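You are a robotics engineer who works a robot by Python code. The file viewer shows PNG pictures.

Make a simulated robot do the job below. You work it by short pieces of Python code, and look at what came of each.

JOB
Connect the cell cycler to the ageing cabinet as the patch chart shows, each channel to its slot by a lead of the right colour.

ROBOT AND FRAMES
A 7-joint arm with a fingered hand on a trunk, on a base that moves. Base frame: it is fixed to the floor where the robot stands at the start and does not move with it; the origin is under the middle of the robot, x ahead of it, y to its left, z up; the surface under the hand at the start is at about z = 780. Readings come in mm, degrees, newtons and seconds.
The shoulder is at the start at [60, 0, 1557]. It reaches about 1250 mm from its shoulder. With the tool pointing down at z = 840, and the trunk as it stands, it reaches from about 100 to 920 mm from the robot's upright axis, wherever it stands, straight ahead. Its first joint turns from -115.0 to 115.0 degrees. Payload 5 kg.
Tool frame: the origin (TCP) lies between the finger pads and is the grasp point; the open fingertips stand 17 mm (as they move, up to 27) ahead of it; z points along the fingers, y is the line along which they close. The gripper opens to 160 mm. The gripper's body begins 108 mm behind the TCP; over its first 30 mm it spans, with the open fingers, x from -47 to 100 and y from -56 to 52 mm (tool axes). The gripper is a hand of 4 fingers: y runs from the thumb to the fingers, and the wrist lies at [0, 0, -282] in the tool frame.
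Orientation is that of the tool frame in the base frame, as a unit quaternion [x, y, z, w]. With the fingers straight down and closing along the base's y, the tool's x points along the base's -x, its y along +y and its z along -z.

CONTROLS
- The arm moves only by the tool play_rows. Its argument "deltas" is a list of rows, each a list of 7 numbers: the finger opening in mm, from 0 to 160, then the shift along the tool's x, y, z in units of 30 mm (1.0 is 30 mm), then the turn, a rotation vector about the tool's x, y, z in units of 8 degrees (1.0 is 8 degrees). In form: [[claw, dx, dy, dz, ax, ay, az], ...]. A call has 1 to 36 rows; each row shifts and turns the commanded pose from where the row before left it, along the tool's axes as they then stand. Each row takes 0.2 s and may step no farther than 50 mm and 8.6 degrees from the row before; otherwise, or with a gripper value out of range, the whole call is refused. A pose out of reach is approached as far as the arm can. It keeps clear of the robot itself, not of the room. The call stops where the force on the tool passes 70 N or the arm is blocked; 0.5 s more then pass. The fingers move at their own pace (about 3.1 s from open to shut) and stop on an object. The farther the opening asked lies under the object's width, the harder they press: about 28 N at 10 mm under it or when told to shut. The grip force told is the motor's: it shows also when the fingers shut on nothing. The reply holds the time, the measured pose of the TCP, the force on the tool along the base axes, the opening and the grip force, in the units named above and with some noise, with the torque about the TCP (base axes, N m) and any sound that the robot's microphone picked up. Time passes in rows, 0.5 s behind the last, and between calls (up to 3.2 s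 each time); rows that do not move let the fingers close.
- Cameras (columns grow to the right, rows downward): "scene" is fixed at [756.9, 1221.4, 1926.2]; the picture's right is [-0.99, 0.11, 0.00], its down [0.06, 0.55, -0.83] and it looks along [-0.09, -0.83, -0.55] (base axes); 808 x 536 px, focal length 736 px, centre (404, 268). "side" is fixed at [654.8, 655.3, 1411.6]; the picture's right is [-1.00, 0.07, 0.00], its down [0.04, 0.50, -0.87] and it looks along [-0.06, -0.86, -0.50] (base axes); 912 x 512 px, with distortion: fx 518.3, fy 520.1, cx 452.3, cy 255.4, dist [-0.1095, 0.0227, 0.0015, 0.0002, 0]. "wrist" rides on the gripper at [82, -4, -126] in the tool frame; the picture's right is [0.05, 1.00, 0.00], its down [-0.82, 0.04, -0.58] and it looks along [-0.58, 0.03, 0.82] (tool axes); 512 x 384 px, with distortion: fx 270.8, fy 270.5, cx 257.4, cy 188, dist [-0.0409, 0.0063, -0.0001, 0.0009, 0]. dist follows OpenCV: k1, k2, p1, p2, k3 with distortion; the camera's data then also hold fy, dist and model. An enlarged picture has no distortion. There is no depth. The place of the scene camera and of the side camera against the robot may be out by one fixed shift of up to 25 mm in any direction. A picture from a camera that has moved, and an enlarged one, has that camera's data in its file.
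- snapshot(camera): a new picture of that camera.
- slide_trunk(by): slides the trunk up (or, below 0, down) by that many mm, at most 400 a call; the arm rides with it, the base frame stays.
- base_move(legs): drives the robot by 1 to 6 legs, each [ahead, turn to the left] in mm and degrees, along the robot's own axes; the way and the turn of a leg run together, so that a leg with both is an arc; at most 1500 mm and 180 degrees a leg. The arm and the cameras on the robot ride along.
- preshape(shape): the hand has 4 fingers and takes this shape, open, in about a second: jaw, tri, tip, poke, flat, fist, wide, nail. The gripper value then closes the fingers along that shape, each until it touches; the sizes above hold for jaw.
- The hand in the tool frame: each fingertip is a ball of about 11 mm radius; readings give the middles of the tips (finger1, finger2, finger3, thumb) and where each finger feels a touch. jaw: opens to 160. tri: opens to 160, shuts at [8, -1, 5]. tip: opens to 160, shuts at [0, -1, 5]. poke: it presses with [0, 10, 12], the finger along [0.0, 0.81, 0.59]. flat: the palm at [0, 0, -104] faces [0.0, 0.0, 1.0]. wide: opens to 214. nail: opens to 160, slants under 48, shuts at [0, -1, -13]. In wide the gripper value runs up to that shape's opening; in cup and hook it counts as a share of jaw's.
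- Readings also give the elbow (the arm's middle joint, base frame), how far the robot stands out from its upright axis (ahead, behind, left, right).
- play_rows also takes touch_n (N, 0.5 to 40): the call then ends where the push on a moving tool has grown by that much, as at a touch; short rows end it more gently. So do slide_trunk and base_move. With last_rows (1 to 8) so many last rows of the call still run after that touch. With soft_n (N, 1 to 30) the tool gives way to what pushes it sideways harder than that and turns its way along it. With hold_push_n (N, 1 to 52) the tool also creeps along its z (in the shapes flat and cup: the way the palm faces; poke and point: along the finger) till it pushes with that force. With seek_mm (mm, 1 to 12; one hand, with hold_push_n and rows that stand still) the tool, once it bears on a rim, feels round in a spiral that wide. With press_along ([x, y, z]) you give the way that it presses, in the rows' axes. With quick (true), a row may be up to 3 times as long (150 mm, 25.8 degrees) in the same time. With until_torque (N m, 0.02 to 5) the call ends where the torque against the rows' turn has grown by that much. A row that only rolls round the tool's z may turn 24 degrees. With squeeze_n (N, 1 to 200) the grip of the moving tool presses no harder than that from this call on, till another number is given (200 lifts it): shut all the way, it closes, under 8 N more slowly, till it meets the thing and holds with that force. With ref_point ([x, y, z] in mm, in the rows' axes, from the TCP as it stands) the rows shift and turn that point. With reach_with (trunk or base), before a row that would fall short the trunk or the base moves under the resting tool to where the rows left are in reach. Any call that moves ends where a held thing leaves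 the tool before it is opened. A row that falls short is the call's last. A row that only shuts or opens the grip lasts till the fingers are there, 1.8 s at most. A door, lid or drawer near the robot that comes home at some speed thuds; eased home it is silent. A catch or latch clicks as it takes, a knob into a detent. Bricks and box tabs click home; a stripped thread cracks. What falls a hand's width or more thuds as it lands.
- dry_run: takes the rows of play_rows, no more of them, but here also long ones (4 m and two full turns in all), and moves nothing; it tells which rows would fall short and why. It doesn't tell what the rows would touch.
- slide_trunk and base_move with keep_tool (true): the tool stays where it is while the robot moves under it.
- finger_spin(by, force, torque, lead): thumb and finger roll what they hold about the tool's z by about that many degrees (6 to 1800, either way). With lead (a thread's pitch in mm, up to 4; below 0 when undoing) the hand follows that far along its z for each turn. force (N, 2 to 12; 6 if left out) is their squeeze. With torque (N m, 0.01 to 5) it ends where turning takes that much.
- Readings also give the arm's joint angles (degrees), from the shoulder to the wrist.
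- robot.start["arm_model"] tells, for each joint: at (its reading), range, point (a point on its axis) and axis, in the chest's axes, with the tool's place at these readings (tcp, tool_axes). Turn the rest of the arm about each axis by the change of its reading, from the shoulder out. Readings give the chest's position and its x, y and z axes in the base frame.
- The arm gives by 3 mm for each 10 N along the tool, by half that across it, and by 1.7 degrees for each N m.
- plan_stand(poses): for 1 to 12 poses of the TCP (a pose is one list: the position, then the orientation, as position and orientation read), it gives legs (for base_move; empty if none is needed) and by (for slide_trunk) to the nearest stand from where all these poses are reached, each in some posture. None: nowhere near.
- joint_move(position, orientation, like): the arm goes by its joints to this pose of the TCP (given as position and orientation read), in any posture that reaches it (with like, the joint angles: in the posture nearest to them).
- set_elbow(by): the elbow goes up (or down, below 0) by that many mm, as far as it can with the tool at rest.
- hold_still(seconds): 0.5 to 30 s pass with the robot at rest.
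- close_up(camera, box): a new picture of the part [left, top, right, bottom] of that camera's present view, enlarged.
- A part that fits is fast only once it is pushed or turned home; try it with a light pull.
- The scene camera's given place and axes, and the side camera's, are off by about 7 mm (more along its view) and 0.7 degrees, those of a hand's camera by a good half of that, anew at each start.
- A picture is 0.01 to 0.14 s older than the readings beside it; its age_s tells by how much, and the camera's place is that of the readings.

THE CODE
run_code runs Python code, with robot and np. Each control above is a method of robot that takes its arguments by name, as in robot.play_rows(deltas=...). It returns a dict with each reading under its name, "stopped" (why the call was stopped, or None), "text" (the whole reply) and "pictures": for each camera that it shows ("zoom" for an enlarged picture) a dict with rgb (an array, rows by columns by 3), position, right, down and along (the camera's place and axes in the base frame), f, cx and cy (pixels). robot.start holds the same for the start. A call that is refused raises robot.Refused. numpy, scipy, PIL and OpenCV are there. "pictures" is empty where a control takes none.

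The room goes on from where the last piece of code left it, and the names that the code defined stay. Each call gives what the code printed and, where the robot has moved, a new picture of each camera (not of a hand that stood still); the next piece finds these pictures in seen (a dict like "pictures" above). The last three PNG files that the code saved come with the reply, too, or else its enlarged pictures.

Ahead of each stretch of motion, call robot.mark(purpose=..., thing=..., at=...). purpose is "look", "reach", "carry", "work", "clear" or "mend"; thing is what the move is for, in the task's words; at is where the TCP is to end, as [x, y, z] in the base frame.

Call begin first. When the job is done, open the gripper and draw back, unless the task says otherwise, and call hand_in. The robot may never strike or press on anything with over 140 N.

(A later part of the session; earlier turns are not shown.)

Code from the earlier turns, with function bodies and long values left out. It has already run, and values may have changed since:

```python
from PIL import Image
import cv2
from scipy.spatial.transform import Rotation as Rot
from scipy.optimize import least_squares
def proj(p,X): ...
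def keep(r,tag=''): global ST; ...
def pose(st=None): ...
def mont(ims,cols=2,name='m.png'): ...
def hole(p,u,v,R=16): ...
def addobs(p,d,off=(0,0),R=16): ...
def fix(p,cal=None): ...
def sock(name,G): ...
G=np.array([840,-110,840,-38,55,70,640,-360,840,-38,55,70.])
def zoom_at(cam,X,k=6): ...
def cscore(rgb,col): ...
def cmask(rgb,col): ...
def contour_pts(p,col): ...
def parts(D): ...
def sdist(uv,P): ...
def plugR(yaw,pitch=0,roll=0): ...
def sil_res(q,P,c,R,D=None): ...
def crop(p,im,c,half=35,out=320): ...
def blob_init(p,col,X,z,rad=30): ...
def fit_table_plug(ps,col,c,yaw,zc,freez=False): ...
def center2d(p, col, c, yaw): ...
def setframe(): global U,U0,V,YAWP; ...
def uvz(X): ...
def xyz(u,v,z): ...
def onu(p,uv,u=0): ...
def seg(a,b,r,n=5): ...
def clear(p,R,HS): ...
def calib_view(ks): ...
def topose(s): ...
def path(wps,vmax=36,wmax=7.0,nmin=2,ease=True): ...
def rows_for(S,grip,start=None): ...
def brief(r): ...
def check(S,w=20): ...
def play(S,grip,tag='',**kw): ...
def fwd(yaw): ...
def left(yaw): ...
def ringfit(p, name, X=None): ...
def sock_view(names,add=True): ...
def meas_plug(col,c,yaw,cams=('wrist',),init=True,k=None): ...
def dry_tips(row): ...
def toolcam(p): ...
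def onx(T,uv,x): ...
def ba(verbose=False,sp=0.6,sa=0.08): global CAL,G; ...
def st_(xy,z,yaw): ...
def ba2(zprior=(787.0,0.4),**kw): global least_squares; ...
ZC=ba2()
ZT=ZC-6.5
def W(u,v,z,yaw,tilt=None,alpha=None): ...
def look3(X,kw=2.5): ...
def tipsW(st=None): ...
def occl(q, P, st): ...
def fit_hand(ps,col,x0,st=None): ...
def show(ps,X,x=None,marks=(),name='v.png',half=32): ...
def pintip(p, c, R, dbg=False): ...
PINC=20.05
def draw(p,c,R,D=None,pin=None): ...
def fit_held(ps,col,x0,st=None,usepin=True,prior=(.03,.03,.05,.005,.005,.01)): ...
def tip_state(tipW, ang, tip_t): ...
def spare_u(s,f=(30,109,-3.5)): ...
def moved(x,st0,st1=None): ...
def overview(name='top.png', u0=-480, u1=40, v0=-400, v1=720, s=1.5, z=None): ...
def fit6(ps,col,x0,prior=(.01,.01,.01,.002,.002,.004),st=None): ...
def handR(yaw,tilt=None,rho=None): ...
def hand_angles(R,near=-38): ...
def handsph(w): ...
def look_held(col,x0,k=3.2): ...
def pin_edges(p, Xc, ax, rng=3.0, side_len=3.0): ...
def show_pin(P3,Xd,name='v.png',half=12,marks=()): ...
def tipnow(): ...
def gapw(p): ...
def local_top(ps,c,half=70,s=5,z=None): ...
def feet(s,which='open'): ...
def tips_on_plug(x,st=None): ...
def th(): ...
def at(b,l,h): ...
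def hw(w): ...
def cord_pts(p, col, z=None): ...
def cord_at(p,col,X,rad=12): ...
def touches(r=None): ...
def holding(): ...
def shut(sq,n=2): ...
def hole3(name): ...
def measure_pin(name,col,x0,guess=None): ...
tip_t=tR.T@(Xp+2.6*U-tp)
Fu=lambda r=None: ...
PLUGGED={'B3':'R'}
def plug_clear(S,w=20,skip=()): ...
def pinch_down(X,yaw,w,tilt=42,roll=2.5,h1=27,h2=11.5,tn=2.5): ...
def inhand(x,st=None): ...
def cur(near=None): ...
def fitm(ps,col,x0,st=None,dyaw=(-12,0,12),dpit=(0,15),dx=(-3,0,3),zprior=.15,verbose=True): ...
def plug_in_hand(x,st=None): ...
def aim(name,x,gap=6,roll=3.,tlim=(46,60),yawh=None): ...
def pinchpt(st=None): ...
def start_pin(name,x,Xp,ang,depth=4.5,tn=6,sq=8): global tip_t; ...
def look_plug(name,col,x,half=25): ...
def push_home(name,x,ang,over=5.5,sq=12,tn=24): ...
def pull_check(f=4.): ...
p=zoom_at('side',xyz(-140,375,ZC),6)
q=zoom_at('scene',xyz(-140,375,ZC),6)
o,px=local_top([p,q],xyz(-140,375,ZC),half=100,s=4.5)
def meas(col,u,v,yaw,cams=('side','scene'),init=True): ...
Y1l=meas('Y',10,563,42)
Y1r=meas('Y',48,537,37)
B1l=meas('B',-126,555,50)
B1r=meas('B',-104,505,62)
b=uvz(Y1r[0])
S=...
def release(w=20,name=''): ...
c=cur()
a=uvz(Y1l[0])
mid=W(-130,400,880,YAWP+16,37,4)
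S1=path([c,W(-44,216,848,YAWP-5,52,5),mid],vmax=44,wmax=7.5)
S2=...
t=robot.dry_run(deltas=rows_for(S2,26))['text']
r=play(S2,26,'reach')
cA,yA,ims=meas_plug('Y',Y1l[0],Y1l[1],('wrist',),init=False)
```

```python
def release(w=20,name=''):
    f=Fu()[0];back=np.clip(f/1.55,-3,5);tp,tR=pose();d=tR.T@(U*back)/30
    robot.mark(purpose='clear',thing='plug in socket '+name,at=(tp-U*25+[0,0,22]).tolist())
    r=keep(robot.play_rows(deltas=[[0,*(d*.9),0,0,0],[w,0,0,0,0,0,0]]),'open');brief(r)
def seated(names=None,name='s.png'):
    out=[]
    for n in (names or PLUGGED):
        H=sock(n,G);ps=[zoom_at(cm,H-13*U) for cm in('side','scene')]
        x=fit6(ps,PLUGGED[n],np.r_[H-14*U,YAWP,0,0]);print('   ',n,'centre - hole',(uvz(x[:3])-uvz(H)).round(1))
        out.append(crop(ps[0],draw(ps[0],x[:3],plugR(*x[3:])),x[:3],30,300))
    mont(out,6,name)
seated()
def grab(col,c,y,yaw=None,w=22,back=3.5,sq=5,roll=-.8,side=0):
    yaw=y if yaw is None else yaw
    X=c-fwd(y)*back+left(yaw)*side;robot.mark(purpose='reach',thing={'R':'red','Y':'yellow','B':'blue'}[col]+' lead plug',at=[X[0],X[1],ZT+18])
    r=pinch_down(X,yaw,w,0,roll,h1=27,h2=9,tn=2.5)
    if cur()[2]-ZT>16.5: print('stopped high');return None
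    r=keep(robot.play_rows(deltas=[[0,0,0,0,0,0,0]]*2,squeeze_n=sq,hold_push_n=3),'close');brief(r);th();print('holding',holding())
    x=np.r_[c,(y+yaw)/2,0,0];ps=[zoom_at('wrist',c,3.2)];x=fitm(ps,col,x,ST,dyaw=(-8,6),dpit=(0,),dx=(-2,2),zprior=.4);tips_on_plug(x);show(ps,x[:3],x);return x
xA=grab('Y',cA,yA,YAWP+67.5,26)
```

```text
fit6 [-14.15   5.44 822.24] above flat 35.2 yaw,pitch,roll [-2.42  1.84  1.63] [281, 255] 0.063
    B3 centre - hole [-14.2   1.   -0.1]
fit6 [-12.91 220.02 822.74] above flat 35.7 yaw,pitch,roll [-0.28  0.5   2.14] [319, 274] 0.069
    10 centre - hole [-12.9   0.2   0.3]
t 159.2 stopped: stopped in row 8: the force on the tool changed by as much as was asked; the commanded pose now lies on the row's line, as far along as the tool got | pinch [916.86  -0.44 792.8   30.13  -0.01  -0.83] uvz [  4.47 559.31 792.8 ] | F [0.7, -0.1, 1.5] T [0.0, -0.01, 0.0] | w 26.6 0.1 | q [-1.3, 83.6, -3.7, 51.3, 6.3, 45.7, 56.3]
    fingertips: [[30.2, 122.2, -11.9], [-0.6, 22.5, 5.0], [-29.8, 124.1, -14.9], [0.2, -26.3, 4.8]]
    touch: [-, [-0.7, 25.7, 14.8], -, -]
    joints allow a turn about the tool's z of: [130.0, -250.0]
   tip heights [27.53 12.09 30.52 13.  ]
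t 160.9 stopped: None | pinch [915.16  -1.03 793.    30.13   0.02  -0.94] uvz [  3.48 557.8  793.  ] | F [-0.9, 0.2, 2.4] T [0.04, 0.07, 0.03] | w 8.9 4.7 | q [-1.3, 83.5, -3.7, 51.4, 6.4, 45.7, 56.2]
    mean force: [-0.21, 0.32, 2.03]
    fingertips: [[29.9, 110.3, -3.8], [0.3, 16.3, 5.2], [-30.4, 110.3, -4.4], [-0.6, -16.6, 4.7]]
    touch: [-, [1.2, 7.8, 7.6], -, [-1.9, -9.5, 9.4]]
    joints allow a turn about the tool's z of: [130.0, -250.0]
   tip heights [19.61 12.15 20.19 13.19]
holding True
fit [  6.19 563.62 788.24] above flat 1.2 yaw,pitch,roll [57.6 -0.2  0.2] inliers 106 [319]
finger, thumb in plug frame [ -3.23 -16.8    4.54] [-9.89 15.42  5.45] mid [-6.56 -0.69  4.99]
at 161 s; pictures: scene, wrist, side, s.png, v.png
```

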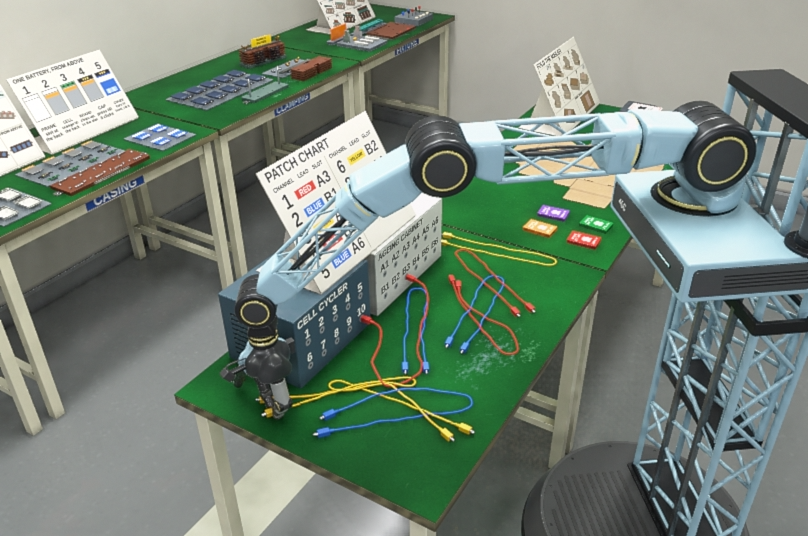

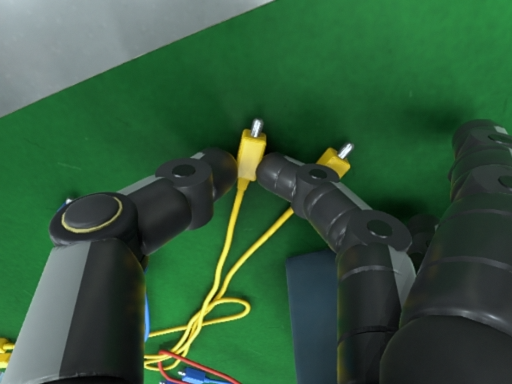

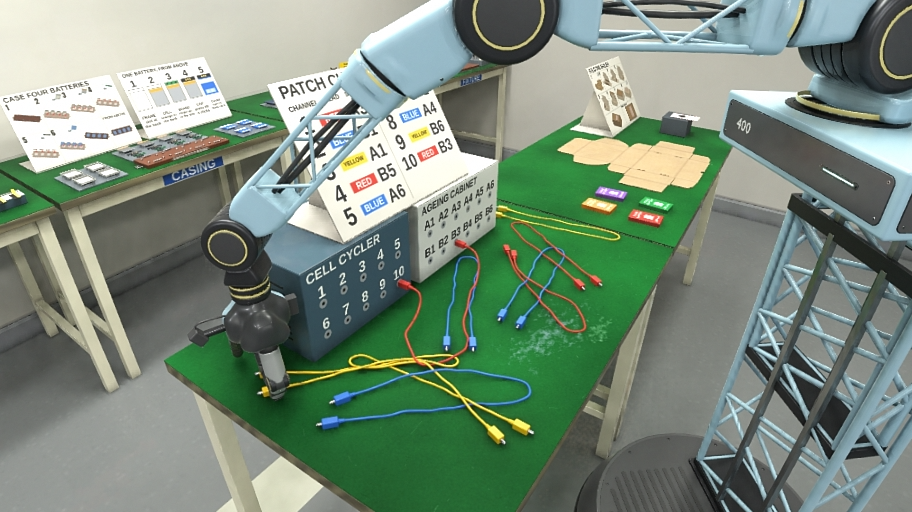

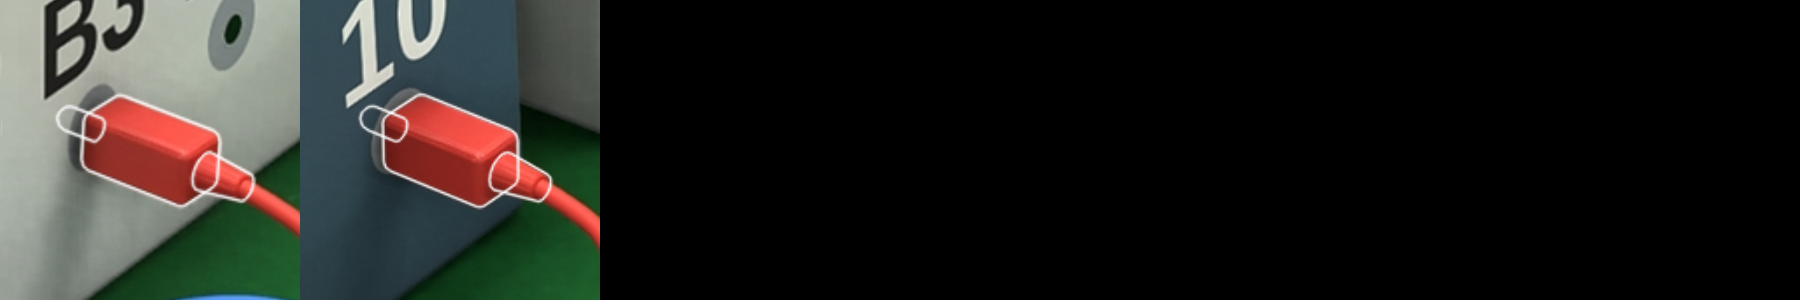

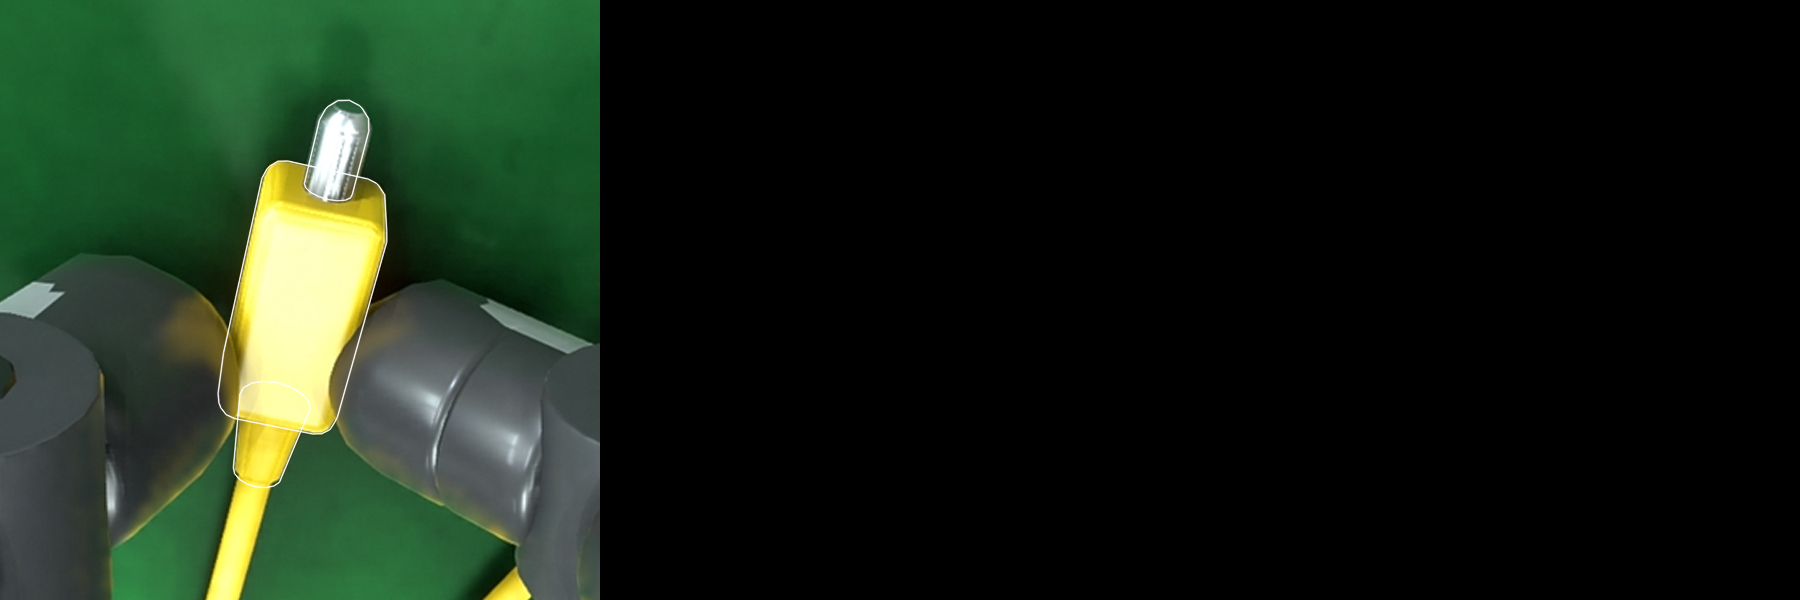

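```python
def hop_lean(col,x,cB,yp,via=(),tilt=54,roll=7,slide=3.5,sq=3,lift=22,px=-4.5,mis=4,dry=False,top=13):
    c=cur(x[3]);ct=inhand(x);m0=x[3]-c[3]
    T=cB+fwd(yp)*3-left(yp)*1.0+[0,0,top]
    sE=tip_state(T,np.array([yp-m0,0,0.]),ct);sE[2]=c[2]+top+.3
    D=sE[:3]-c[:3];D[2]=0;L=np.linalg.norm(D);D/=L
    s0=c.copy();s0[2]+=12;s0[:3]+=D*min(6,L*.1);s0[5]=0
    if len(via)==0:
        s1=(c+sE)/2;s1[2]=c[2]+max(lift,top+8);via=[s1]
    s2=sE.copy();s2[2]+=6;s2[:3]-=D*min(6,L*.12)
    S=path([c,s0,*via,s2,sE],vmax=34,wmax=7.5)
    x0=((pinchpt()-x[:3])@fwd(x[3]));n=int(np.ceil(np.linalg.norm([tilt,roll,m0-mis])/8.3))
    d=np.r_[fwd(yp)*np.clip(px-x0,-2.5,2.5)+[0,0,-slide],m0-mis,tilt,roll]
    tt=np.arange(1,n+1)/n;SL=np.array([sE+d*t for t in tt])
    print('rows',len(S),n,'clear',check(S),check(SL),'plugged',np.min(plug_clear(np.r_[S,SL])))
    if dry: print(robot.dry_run(deltas=rows_for(np.r_[S,SL],0))['text'][:300]);return S,SL
    assert min(check(S)[:2].min(),check(SL)[:2].min())>0
    robot.mark(purpose='carry',thing='lead plug, rested on another plug to lean the hand',at=topose(SL[-1])[0].tolist())
    st0=ST;r=play(S,0,'hop',squeeze_n=5)
    if not holding() or r['stopped']: print('NOT HOLDING / STOPPED');return None
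    x1=moved(x,st0);c=cur(yp);e=sE-c;e[3:]=0;e[2]=np.clip(e[2],-1,1)
    r=play(np.array([c+e*min(1,2*t)*.6+d*t for t in tt]),0,'lean',squeeze_n=sq);th();print('holding',holding())
    x1=np.r_[x1[:2],ZC+top,yp,3,0]
    ps=[zoom_at('wrist',x1[:3],3.2)];x1=fitm(ps,col,x1,ST,dyaw=(-10,0,10),dpit=(0,12),dx=(-3,2),zprior=.3);tips_on_plug(x1);show(ps,x1[:3],x1)
    print('mismatch',round(x1[3]-cur(yp)[3],1));return x1
via=[W(-50,570,ZT+34,YAWP+65,0,0),W(-100,562,ZT+34,YAWP+59,0,0)]
hop_lean('Y',xA,B1l[0],YAWP+46,via,dry=True)
x=hop_lean('Y',xA,B1l[0],YAWP+46,via)
```

```text
rows 7 7 clear [ -1.23 137.3    9.11] [ 15.6  160.43   5.66] plugged 205.0
every row is in reach
fingertips at the last pose, as now bent (base frame): [[827.0, -29.0, 845.0], [811.0, 60.0, 804.0], [793.0, -37.0, 797.0], [807.0, 93.0, 801.0]]
rows 7 7 clear [ -1.23 137.3    9.11] [ 15.6  160.43   5.66] plugged 205.0
Traceback (most recent call last):
  File "code91", line 27, in <module>
    x=hop_lean('Y',xA,B1l[0],YAWP+46,via)
  File "code91", line 16, in hop_lean
    assert min(check(S)[:2].min(),check(SL)[:2].min())>0
           ^^^^^^^^^^^^^^^^^^^^^^^^^^^^^^^^^^^^^^^^^^^^^
AssertionError
at 161 s; pictures: scene, wrist, side
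```

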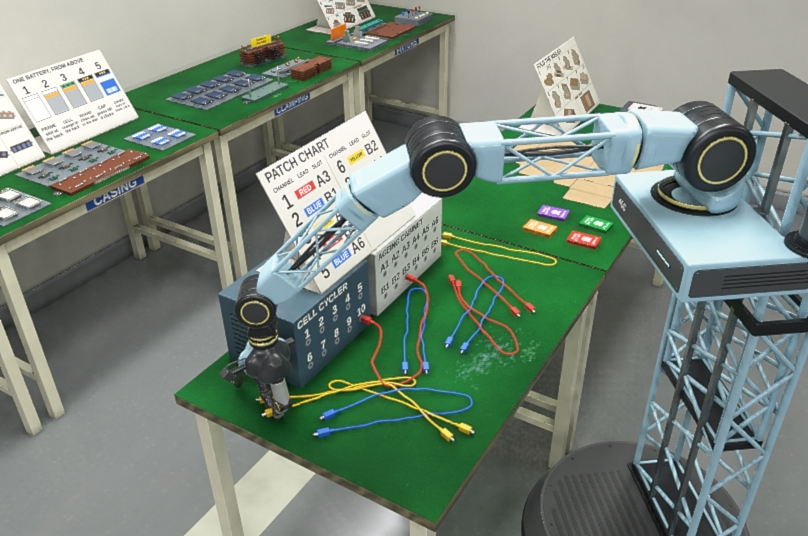

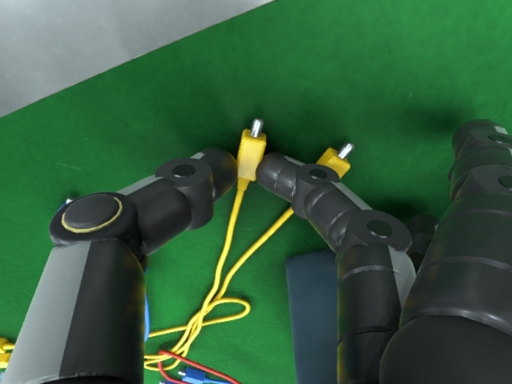

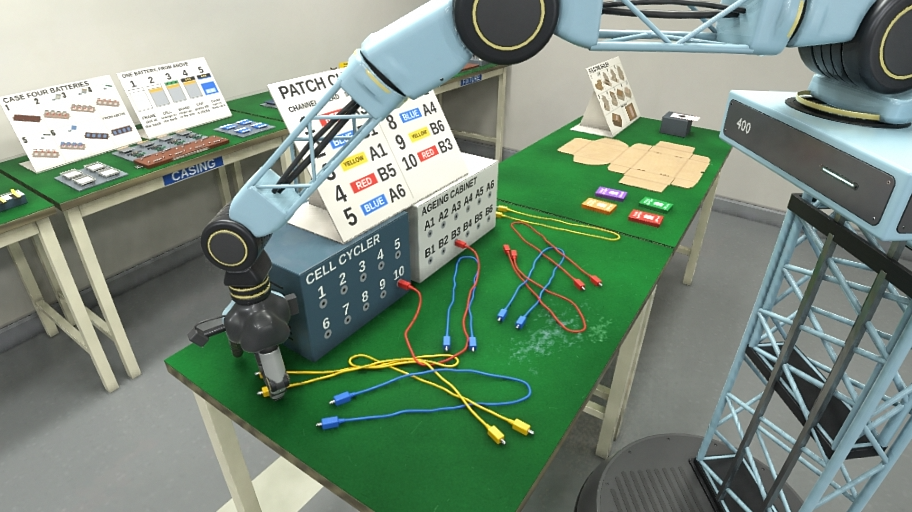

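```python
def handsph(w):
    h=w/2+11
    sy,sz=(124,-14) if (ST['grasp_force']<2 or w>20.5) else (ST['fingertips'][0][1],ST['fingertips'][0][2])
    S=seg((30,30,-115),(30,sy,sz),11.5,8)+seg((-30,30,-115),(-30,sy,sz),11.5,8)
    k=max(0,h-20)
    S+=seg((0,30,-115),(0,55+.3*k,-56),15)+seg((0,55+.3*k,-56),(0,40+.7*k,-17),13,4)+seg((0,40+.7*k,-17),(0,h,6),11.5,3)
    S+=seg((0,-35,-130),(0,-57-.35*k,-56),17)+seg((0,-57-.35*k,-56),(0,-33-.75*k,-21),15,4)+seg((0,-33-.75*k,-21),(0,-h-1,5),13.5,3)
    S+=[np.array([x,y,-135,35]) for x in(-25,20) for y in(-22,22)]+[np.array([92,0,-137,18])]+seg((0,0,-170),(0,0,-282),48)
    return np.array(S)
x=hop_lean('Y',xA,B1l[0],YAWP+46,via)
```

```text
rows 7 7 clear [  4.47 137.3    9.61] [ 29.37 176.8    5.32] plugged 221.0
t 162.7 stopped: None | pinch [807.22  75.79 805.7   18.19   0.21   0.15] uvz [-128.91  552.77  805.7 ] | F [0.4, -0.2, 2.9] T [-0.01, -0.01, 0.06] | w 8.3 5.6 | q [-9.6, 72.2, -5.9, 78.9, 11.6, 29.2, 69.3]
    fingertips: [[30.3, 100.2, 1.9], [0.3, 16.3, 5.2], [-29.5, 101.1, 2.4], [-0.4, -16.5, 4.7]]
    touch: [-, [1.3, 7.7, 6.4], -, [-2.0, -6.0, 6.0]]
    joints allow a turn about the tool's z of: [130.0, -290.0]
t 164.6 stopped: None | pinch [809.1   76.72 802.94   4.18  53.64   7.25] uvz [-127.98  554.65  802.94] | F [-1.0, 0.0, 0.7] T [0.02, 0.0, 0.02] | w 8.2 2.7 | q [-1.2, 77.3, 8.0, 105.2, 9.4, -57.2, 71.9]
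    fingertips: [[29.5, 109.2, -2.2], [0.4, 14.7, 5.7], [-29.4, 108.7, -3.2], [-0.4, -16.5, 4.7]]
    touch: [-, [-0.6, 8.0, 4.9], -, [-0.3, -6.5, 5.1]]
    joints allow a turn about the tool's z of: [140.0, -170.0]
   tip heights [64.07 24.24 17.54 20.25]
holding True
fit [-123.33  558.78  797.37] above flat 10.3 yaw,pitch,roll [48.4 12.4 -2.7] inliers 291 [466]
finger, thumb in plug frame [ -5.45 -14.23   8.16] [-4.08 16.83  5.23] mid [-4.77  1.3   6.7 ]
mismatch 6.6
at 165 s; pictures: scene, wrist, side, v.png
```

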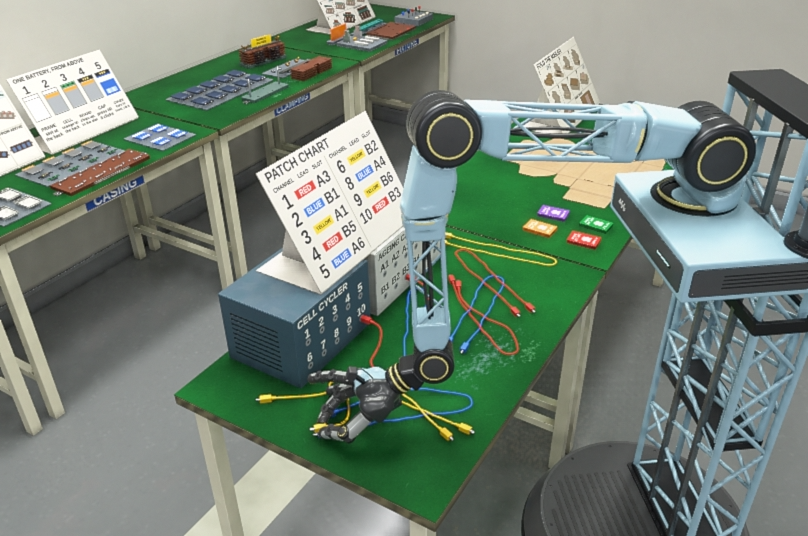

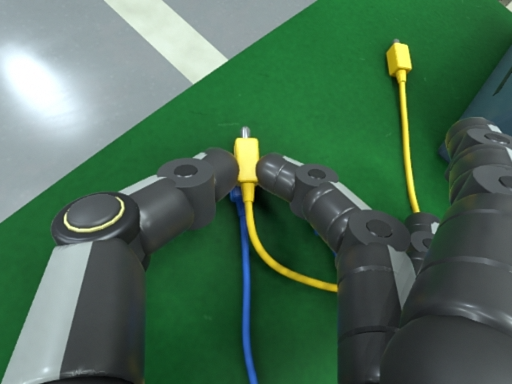

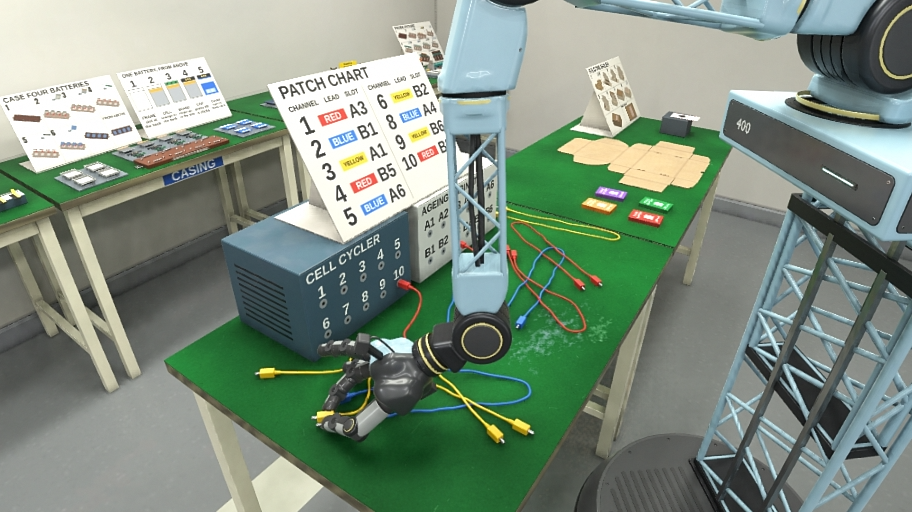

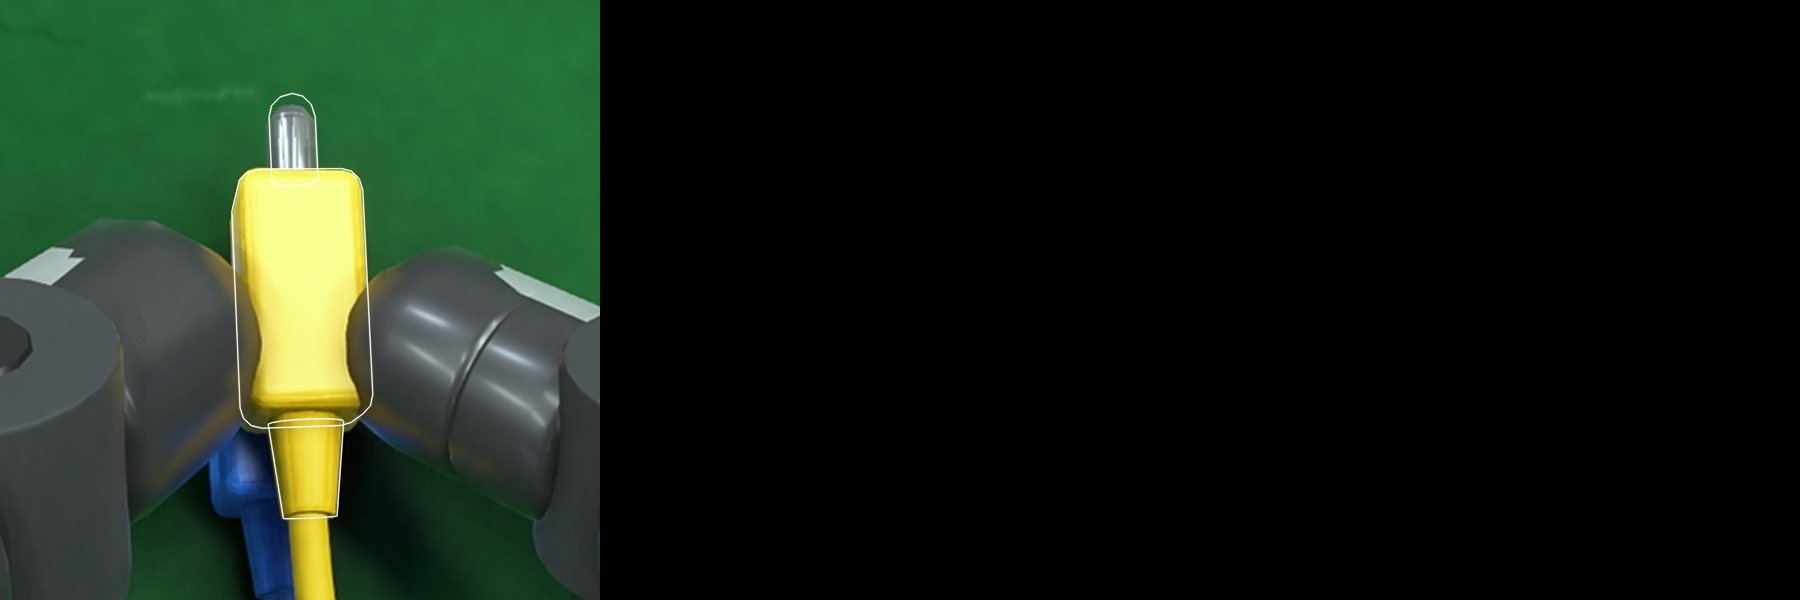

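```python
def refine(ps,col,x0,st=None,zt=None,verbose=True):
    # outline fit plus the pin's round end as seen by the hand camera (fixes the pitch)
    st=st or ST;Q=[fix(p) for p in ps];CP=[contour_pts(p,col) for p in ps];CP=[P[~occl(q,P,st)] for q,P in zip(Q,CP)]
    x=np.array(x0,float);R=plugR(*x[3:]);uv,sc=pin_edges(ps[0],x[:3]+R[:,0]*PINC,R[:,0],2.5,3);q=Q[0];k=q['f']/((x[:3]-q['position'])@q['along'])
    x0=x.copy();pr=np.array([.01,.01,.05 if zt is None else .5,.002,.002,.01])
    if zt is not None: x0[2]=zt
    for band,fs in ((2,.6),(1.2,.3),(.8,.2)):
        Ps=[P[np.abs(sil_res(q_,P,x[:3],plugR(*x[3:])))<band] if len(P) else P for q_,P in zip(Q,CP)];Ps=[P[::max(1,len(P)//200)] for P in Ps]
        def f(y):
            Ry=plugR(*y[3:]);e=(proj(q,y[:3]+Ry[:,0]*PINC)[0]-uv)/k
            return np.concatenate([sil_res(q_,P,y[:3],Ry)*(1 if i==0 else .5) for i,(q_,P) in enumerate(zip(Q,Ps)) if len(P)]+[np.repeat(e,20)*(sc>.55),(y-x0)*pr])
        x=least_squares(f,x,loss='soft_l1',f_scale=fs).x
    if verbose: print('refined',uvz(x[:3]).round(2),'above flat',round(x[2]-ZC,1),'yaw,pitch,roll',(x[3:]-[YAWP,0,0]).round(1),'pin score',round(sc,2),[len(P) for P in Ps])
    return x
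ps=[zoom_at('wrist',x[:3],3.2),zoom_at('side',x[:3]),zoom_at('scene',x[:3])]
x2=refine(ps[:1],'Y',x);x3=refine(ps[:1],'Y',x,zt=ZC+13);x4=refine(ps,'Y',x3);tips_on_plug(x4);show(ps,x4[:3],x4)
```

```text
refined [-123.5   558.81  797.37] above flat 10.3 yaw,pitch,roll [47.3  3.5  1. ] pin score 1.0 [343]
refined [-123.56  558.78  797.51] above flat 10.4 yaw,pitch,roll [47.3  3.4  1.1] pin score 1.0 [344]
refined [-123.38  558.9   797.21] above flat 10.1 yaw,pitch,roll [47.2  2.9  1.1] pin score 1.0 [341, 59, 52]
finger, thumb in plug frame [ -6.6  -13.93   8.22] [-5.14 16.92  3.58] mid [-5.87  1.5   5.9 ]
at 165 s; pictures: v.png
```

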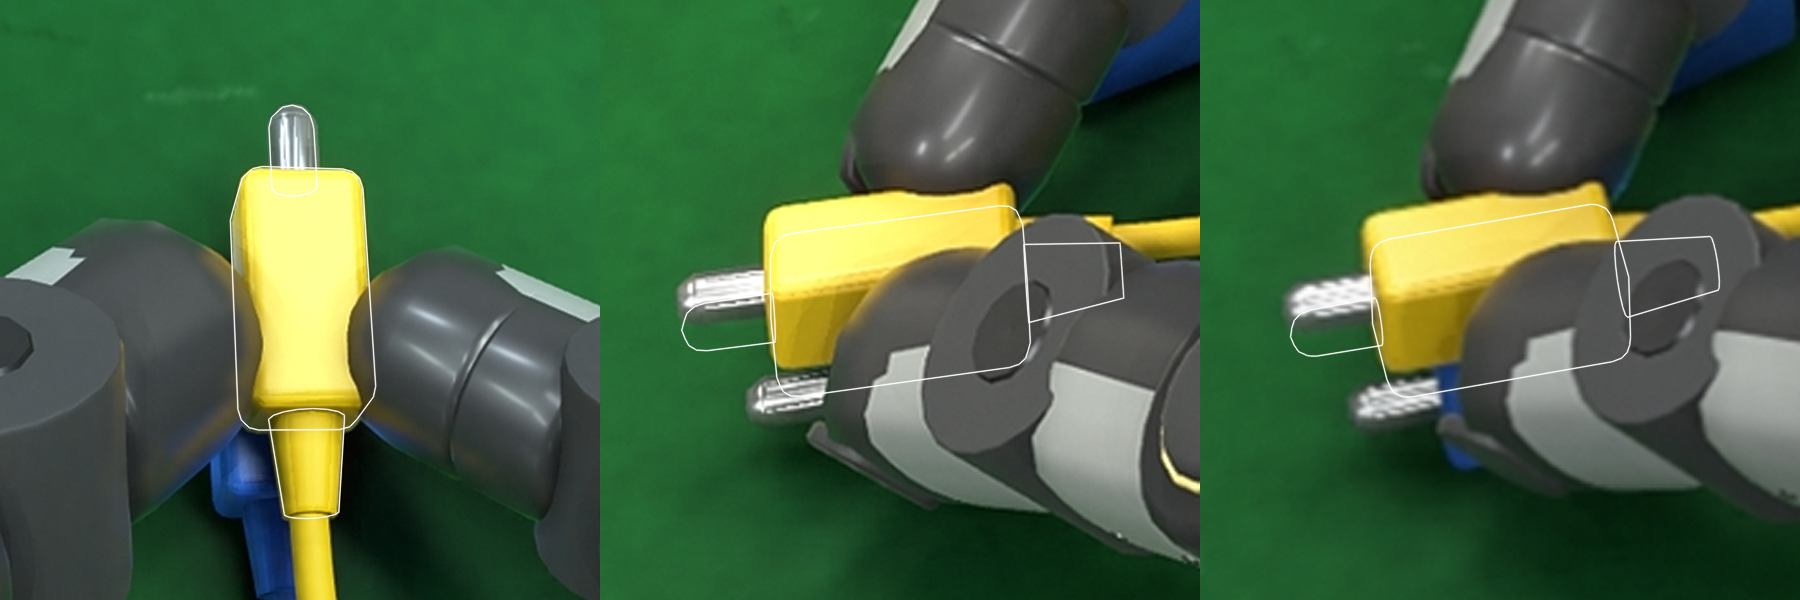

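```python
def to_height(p,x,z):
    q=fix(p);d=x[:3]-q['position'];y=x.copy();y[:3]=q['position']+d*(z-q['position'][2])/d[2];return y
def refine(ps,col,x0,st=None,zt=None,verbose=True):
    st=st or ST;Q=[fix(p) for p in ps];CP=[contour_pts(p,col) for p in ps];CP=[P[~occl(q,P,st)] for q,P in zip(Q,CP)]
    x=np.array(x0,float);R=plugR(*x[3:]);uv,sc=pin_edges(ps[0],x[:3]+R[:,0]*PINC,R[:,0],2.5,3);q=Q[0];k=q['f']/((x[:3]-q['position'])@q['along'])
    x0=x.copy();pr=np.array([.01,.01,.05,.002,.002,.01])
    for band,fs in ((2,.6),(1.2,.3),(.8,.2)):
        Ps=[P[np.abs(sil_res(q_,P,x[:3],plugR(*x[3:])))<band] if len(P) else P for q_,P in zip(Q,CP)];Ps=[P[::max(1,len(P)//200)] for P in Ps]
        def f(y):
            Ry=plugR(*y[3:]);e=(proj(q,y[:3]+Ry[:,0]*PINC)[0]-uv)/k
            return np.concatenate([sil_res(q_,P,y[:3],Ry)*(1 if i==0 else .5) for i,(q_,P) in enumerate(zip(Q,Ps)) if len(P)]+[np.repeat(e,20)*(sc>.55),(y-x0)*pr])
        x=least_squares(f,x,loss='soft_l1',f_scale=fs).x
    if zt is not None: x=to_height(ps[0],x,zt)
    if verbose: print('refined',uvz(x[:3]).round(2),'above flat',round(x[2]-ZC,1),'yaw,pitch,roll',(x[3:]-[YAWP,0,0]).round(1),'pin score',round(sc,2))
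    return x
x=refine(ps[:1],'Y',x,zt=ZC+13.2);tips_on_plug(x)
def carry(name,col,x,via,gap=6,sq=7,vmax=38,dry=False,tlim=(48,60),roll=3.):
    c=cur(x[3]);sE=aim(name,x,gap,roll,tlim);a=uvz(sE[:3])
    s0=c.copy();s0[2]+=16;s0[5]=max(c[5],7)
    S=path([c,s0,*via,W(a[0]-17,a[1],a[2]+5,sE[3],sE[4],sE[5]+1),sE],vmax=vmax,wmax=7.5)
    print(len(S),check(S),'plugged',np.min(plug_clear(S)))
    t=robot.dry_run(deltas=rows_for(S,0))['text'];assert 'every row' in t,t
    if dry: return S
    assert check(S)[:2].min()>0
    robot.mark(purpose='carry',thing={'R':'red','Y':'yellow','B':'blue'}[col]+' lead plug to socket '+name,at=topose(sE)[0].tolist())
    st0=ST;r=play(S,0,'carry',squeeze_n=sq);print('holding',holding(),'F uvz',Fu())
    if r['stopped'] or not holding(): return None,None
    return measure(name,col,moved(x,st0))
def measure(name,col,x):
    p=zoom_at('wrist',x[:3]+4*fwd(x[3]),3.2);y=fitm([p],col,x,ST,dyaw=(-8,0,8),dpit=(0,),dx=(-2,2),zprior=.3,verbose=False)
    y=refine([p],col,y,zt=x[2]);ax=plugR(*y[3:])[:,0]
    _,Xp=measure_pin(name,col,y,y[:3]+ax*PINC);y[:3]=Xp-ax*PINC;tips_on_plug(y);return y,Xp
x,Xp=carry('B2','Y',x,[W(-135,470,862,YAWP+26,53,7),W(-130,270,875,YAWP+5,52,6),W(-100,95,862,YAWP-4,51,5)])
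```

```text
refined [-124.68  558.23  800.28] above flat 13.2 yaw,pitch,roll [47.3  3.5  1. ] pin score 1.0
finger, thumb in plug frame [ -5.36 -14.49   5.14] [-3.89 16.36  0.49] mid [-4.62  0.94  2.81]
aim: tilt 49.5 hand yaw -5.0 plug yaw 0.0 pitch -0.2 pinch [-33.3  56.2 825.4]
18 [17.38 76.   19.54] plugged 12.0
t 168.5 stopped: None | pinch [ 579.81 -378.52  822.06  -42.75   49.91    2.75] uvz [-31.72  54.1  822.06] | F [0.3, 0.1, -0.7] T [0.06, 0.01, 0.03] | w 8.3 7.1 | q [28.0, 73.1, -3.1, 120.1, 11.6, -62.0, 93.6]
    fingertips: [[30.5, 95.5, 3.7], [0.4, 14.0, 5.9], [-29.6, 95.6, 3.6], [0.5, -15.0, 3.4]]
    touch: [-, [0.3, 7.3, 4.8], -, [0.0, -5.8, 5.3]]
    joints allow a turn about the tool's z of: [160.0, -170.0]
holding True F uvz [ 0.18  0.26 -0.7 ]
refined [-24.76  53.5  819.13] above flat 32.1 yaw,pitch,roll [-1.4  4.1  2.6] pin score 0.67
fit6 [-24.97  53.56 819.72] above flat 32.6 yaw,pitch,roll [-1.42  3.75  2.85] [341, 38, 61] 0.043
pin centre - hole [-6.53 -2.84  2.37] ray misses [0.42 0.12 0.54] scores 0.84 [0.51, 0.44] dt -4.0 view offset [ 0.08 -0.2   0.06]
finger, thumb in plug frame [ -5.39 -14.17   0.27] [-5.32 14.92 -0.75] mid [-5.35  0.37 -0.24]
at 168 s; pictures: scene, wrist, side, v.png
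```

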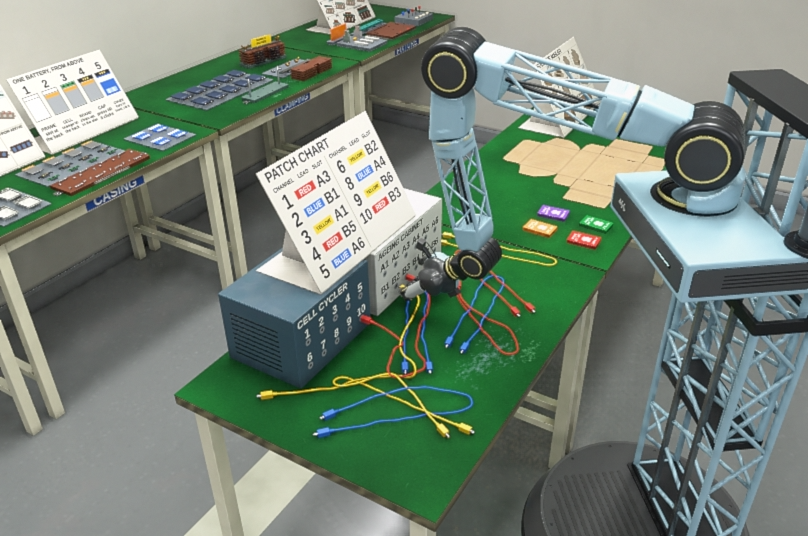

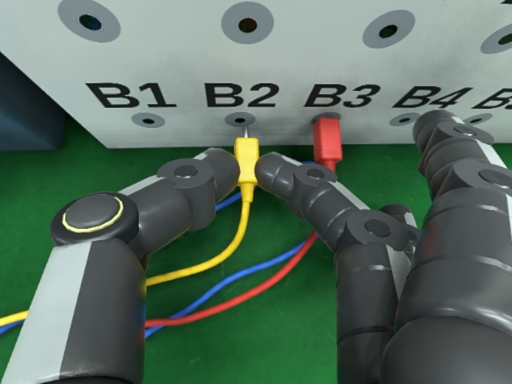

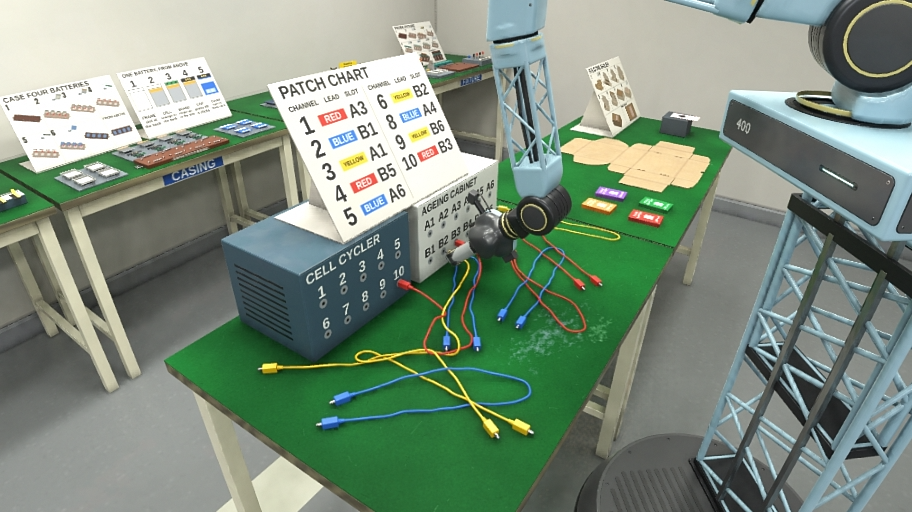

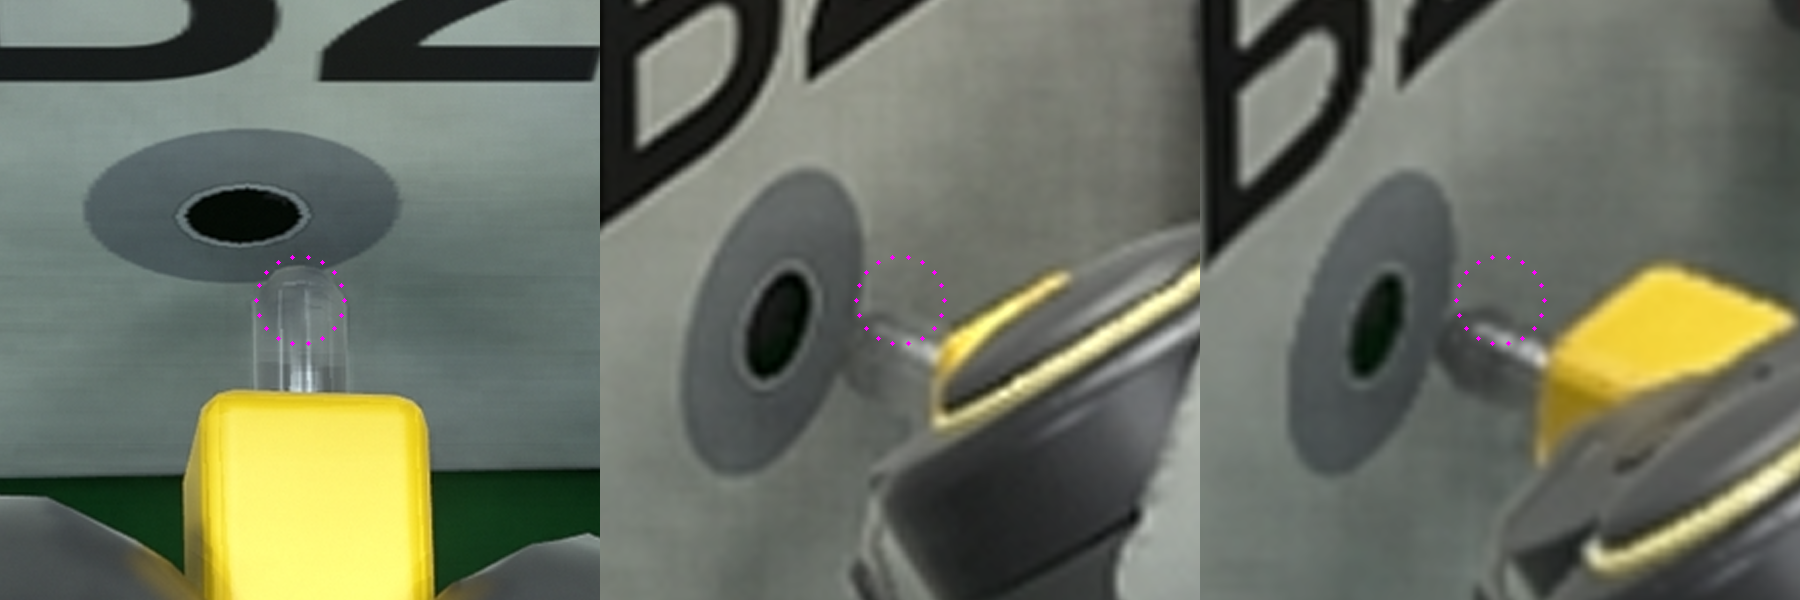

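```python
def measure(name,col,x,half=22):
    H=sock(name,G);p=zoom_at('wrist',x[:3]+4*fwd(x[3]),3.2)
    y=fitm([p],col,x,ST,dyaw=(-8,0,8),dpit=(0,),dx=(-2,2),zprior=.3,verbose=False);y=refine([p],col,y,zt=x[2],verbose=False)
    q=fix(p);Xw=hole3(name);off=np.zeros(3)
    if Xw is not None:
        off=Xw-H;rh=Xw-q['position'];rh/=np.linalg.norm(rh);off=off-rh*(off@rh)
    else: print('no ring fit')
    y[:3]-=off;cam=q['position']-off;rr=y[:3]-cam;rr/=np.linalg.norm(rr);R=plugR(*y[3:])
    pf=[zoom_at(cm,y[:3]+10*R[:,0]) for cm in('side','scene')];Q=[fix(a) for a in pf];CP=[contour_pts(a,col) for a in pf]
    CP=[P[np.abs(sil_res(q_,P,y[:3],R))<6] for q_,P in zip(Q,CP)]
    def upper(q_,P,a):   # keep outline points that border the background, not a finger: those on the plug's upper side
        k=q_['f']/((y[:3]-q_['position'])@q_['along']);m=cmask(a['rgb'],col)>0;iy=np.clip((P[:,1]+.8*k).astype(int),0,m.shape[0]-1);return P[m[iy,P[:,0].astype(int)]]
    CP=[upper(q_,P,a) for q_,P,a in zip(Q,CP,pf)]
    dts=np.arange(-5,5.01,.2);sc=np.array([[np.exp(-(sil_res(q_,P,y[:3]+rr*dt,R)/.4)**2).sum() if len(P) else 0 for q_,P in zip(Q,CP)] for dt in dts])
    i=np.argmax(sc.sum(1));dt=dts[i] if sc[i].sum()>25 else 0.
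    y[:3]+=rr*dt;Xp=y[:3]+R[:,0]*PINC
    print('pin centre - hole',(uvz(Xp)-uvz(H)).round(2),'yaw,pitch',(y[3:5]-[YAWP,0]).round(1),'dt',round(dt,1),'each',dts[sc.argmax(0)].round(1),sc[i].round(),[len(P) for P in CP],'view off',(uvz(off)-uvz(off*0)).round(1))
    p['position']=p['position']-off;show([p]+pf,Xp-4*U,y,half=half);tips_on_plug(y);return y,Xp
x0=np.r_[xyz(-24.9,53.5,819.5),YAWP-1.4,4,2.6]
x,Xp=measure('B2','Y',x0)
```

```text
pin centre - hole [-5.12 -3.2  -1.09] yaw,pitch [-1.4  4.2] dt -0.4 each [ 0.  -0.4] [17. 48.] [22, 51] view off [ 0.1 -0.2  0.1]
finger, thumb in plug frame [ -6.55 -13.69   3.85] [-6.48 15.4   2.88] mid [-6.51  0.85  3.37]
at 168 s; pictures: v.png
```

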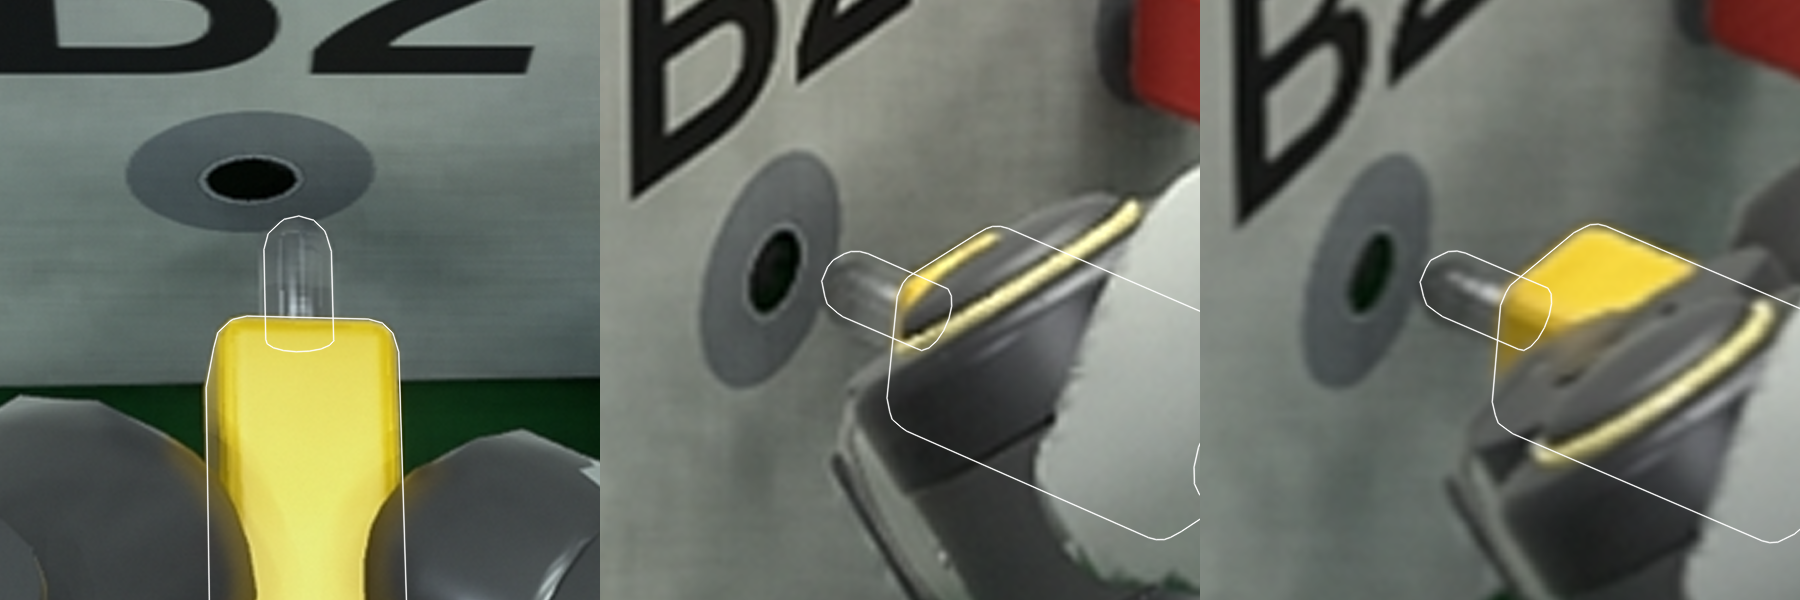

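```python
def start_pin(name,x,Xp,ang=None,depth=4.5,tn=6,sq=8):
    global tip_t
    tp,tR=pose();ax=plugR(*x[3:])[:,0];tip_t=tR.T@(Xp+2.6*ax-tp);c=cur();H=sock(name,G);st0=ST
    ang=c[3:].copy() if ang is None else np.array(ang,float)
    robot.mark(purpose='work',thing='plug into socket '+name,at=topose(tip_state(H+U*9.5,ang,tip_t))[0].tolist())
    e=uvz(tipnow())-uvz(H)
    if np.hypot(e[1],e[2])>1.6:
        g=min(-e[0],2.2);s=tip_state(H-U*g,ang,tip_t)
        r=play(np.array([c+(s-c)*.7,s]),0,'line up',squeeze_n=7);c=cur();e=uvz(tipnow())-uvz(H);print('tip-hole',e.round(2))
    gap=-e[0];T0=tipnow()+U*gap
    us=[-max(gap*.55,min(gap*.8,2)),-min(1.,gap*.3),depth*.4,depth*.75,depth];fr=[.8,1,1,1,1]
    S=np.array([tip_state(T0+(H-T0)*f+U*u,c[3:]+(ang-c[3:])*f,tip_t) for u,f in zip(us,fr)])
    r=play(S,0,'feed',touch_n=tn,squeeze_n=sq);print('F uvz',Fu(),'tip-hole (rigid)',(uvz(tipnow())-uvz(H)).round(2),'spare u',round(uvz(tipsW()[0])[0]+11,1))
    return moved(x,st0)
def peek(name,x,fn='v.png'):
    H=sock(name,G);ps=[zoom_at('wrist',H-8*U,4),zoom_at('side',H),zoom_at('scene',H)];show(ps,H-6*U,None,name=fn,half=22)
x=start_pin('B2',x,Xp);peek('B2',x)
```

```text
t 169.2 stopped: None | pinch [ 583.02 -375.22  823.46  -42.65   49.93    2.79] uvz [-31.2   58.67 823.46] | F [0.2, -0.2, 1.0] T [0.02, 0.02, -0.01] | w 8.3 7.2 | q [27.8, 72.9, -2.9, 120.2, 11.9, -62.0, 93.5]
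    fingertips: [[30.5, 95.5, 3.7], [0.4, 14.0, 5.9], [-29.6, 95.6, 3.6], [0.5, -15.0, 3.4]]
    touch: [-, [0.2, 6.7, 4.8], -, [0.2, -5.4, 5.1]]
    joints allow a turn about the tool's z of: [160.0, -170.0]
tip-hole [-2.01  1.36  0.51]
t 170.6 stopped: None | pinch [ 586.13 -378.91  823.96  -42.59   49.98    2.66] uvz [-26.48  57.64 823.96] | F [-2.5, 4.0, 0.7] T [0.07, 0.01, 0.01] | w 7.0 8.1 | q [27.7, 72.9, -3.3, 119.5, 11.7, -61.2, 93.7]
    fingertips: [[30.1, 93.8, 4.7], [0.4, 14.0, 5.9], [-30.5, 94.2, 5.1], [0.5, -14.7, 3.6]]
    touch: [-, [-0.4, 7.1, 4.5], -, [-0.5, -6.6, 5.6]]
    joints allow a turn about the tool's z of: [160.0, -170.0]
F uvz [-4.42  1.64  0.7 ] tip-hole (rigid) [2.71 0.36 1.05] spare u -4.6
at 171 s; pictures: scene, wrist, side, v.png
```

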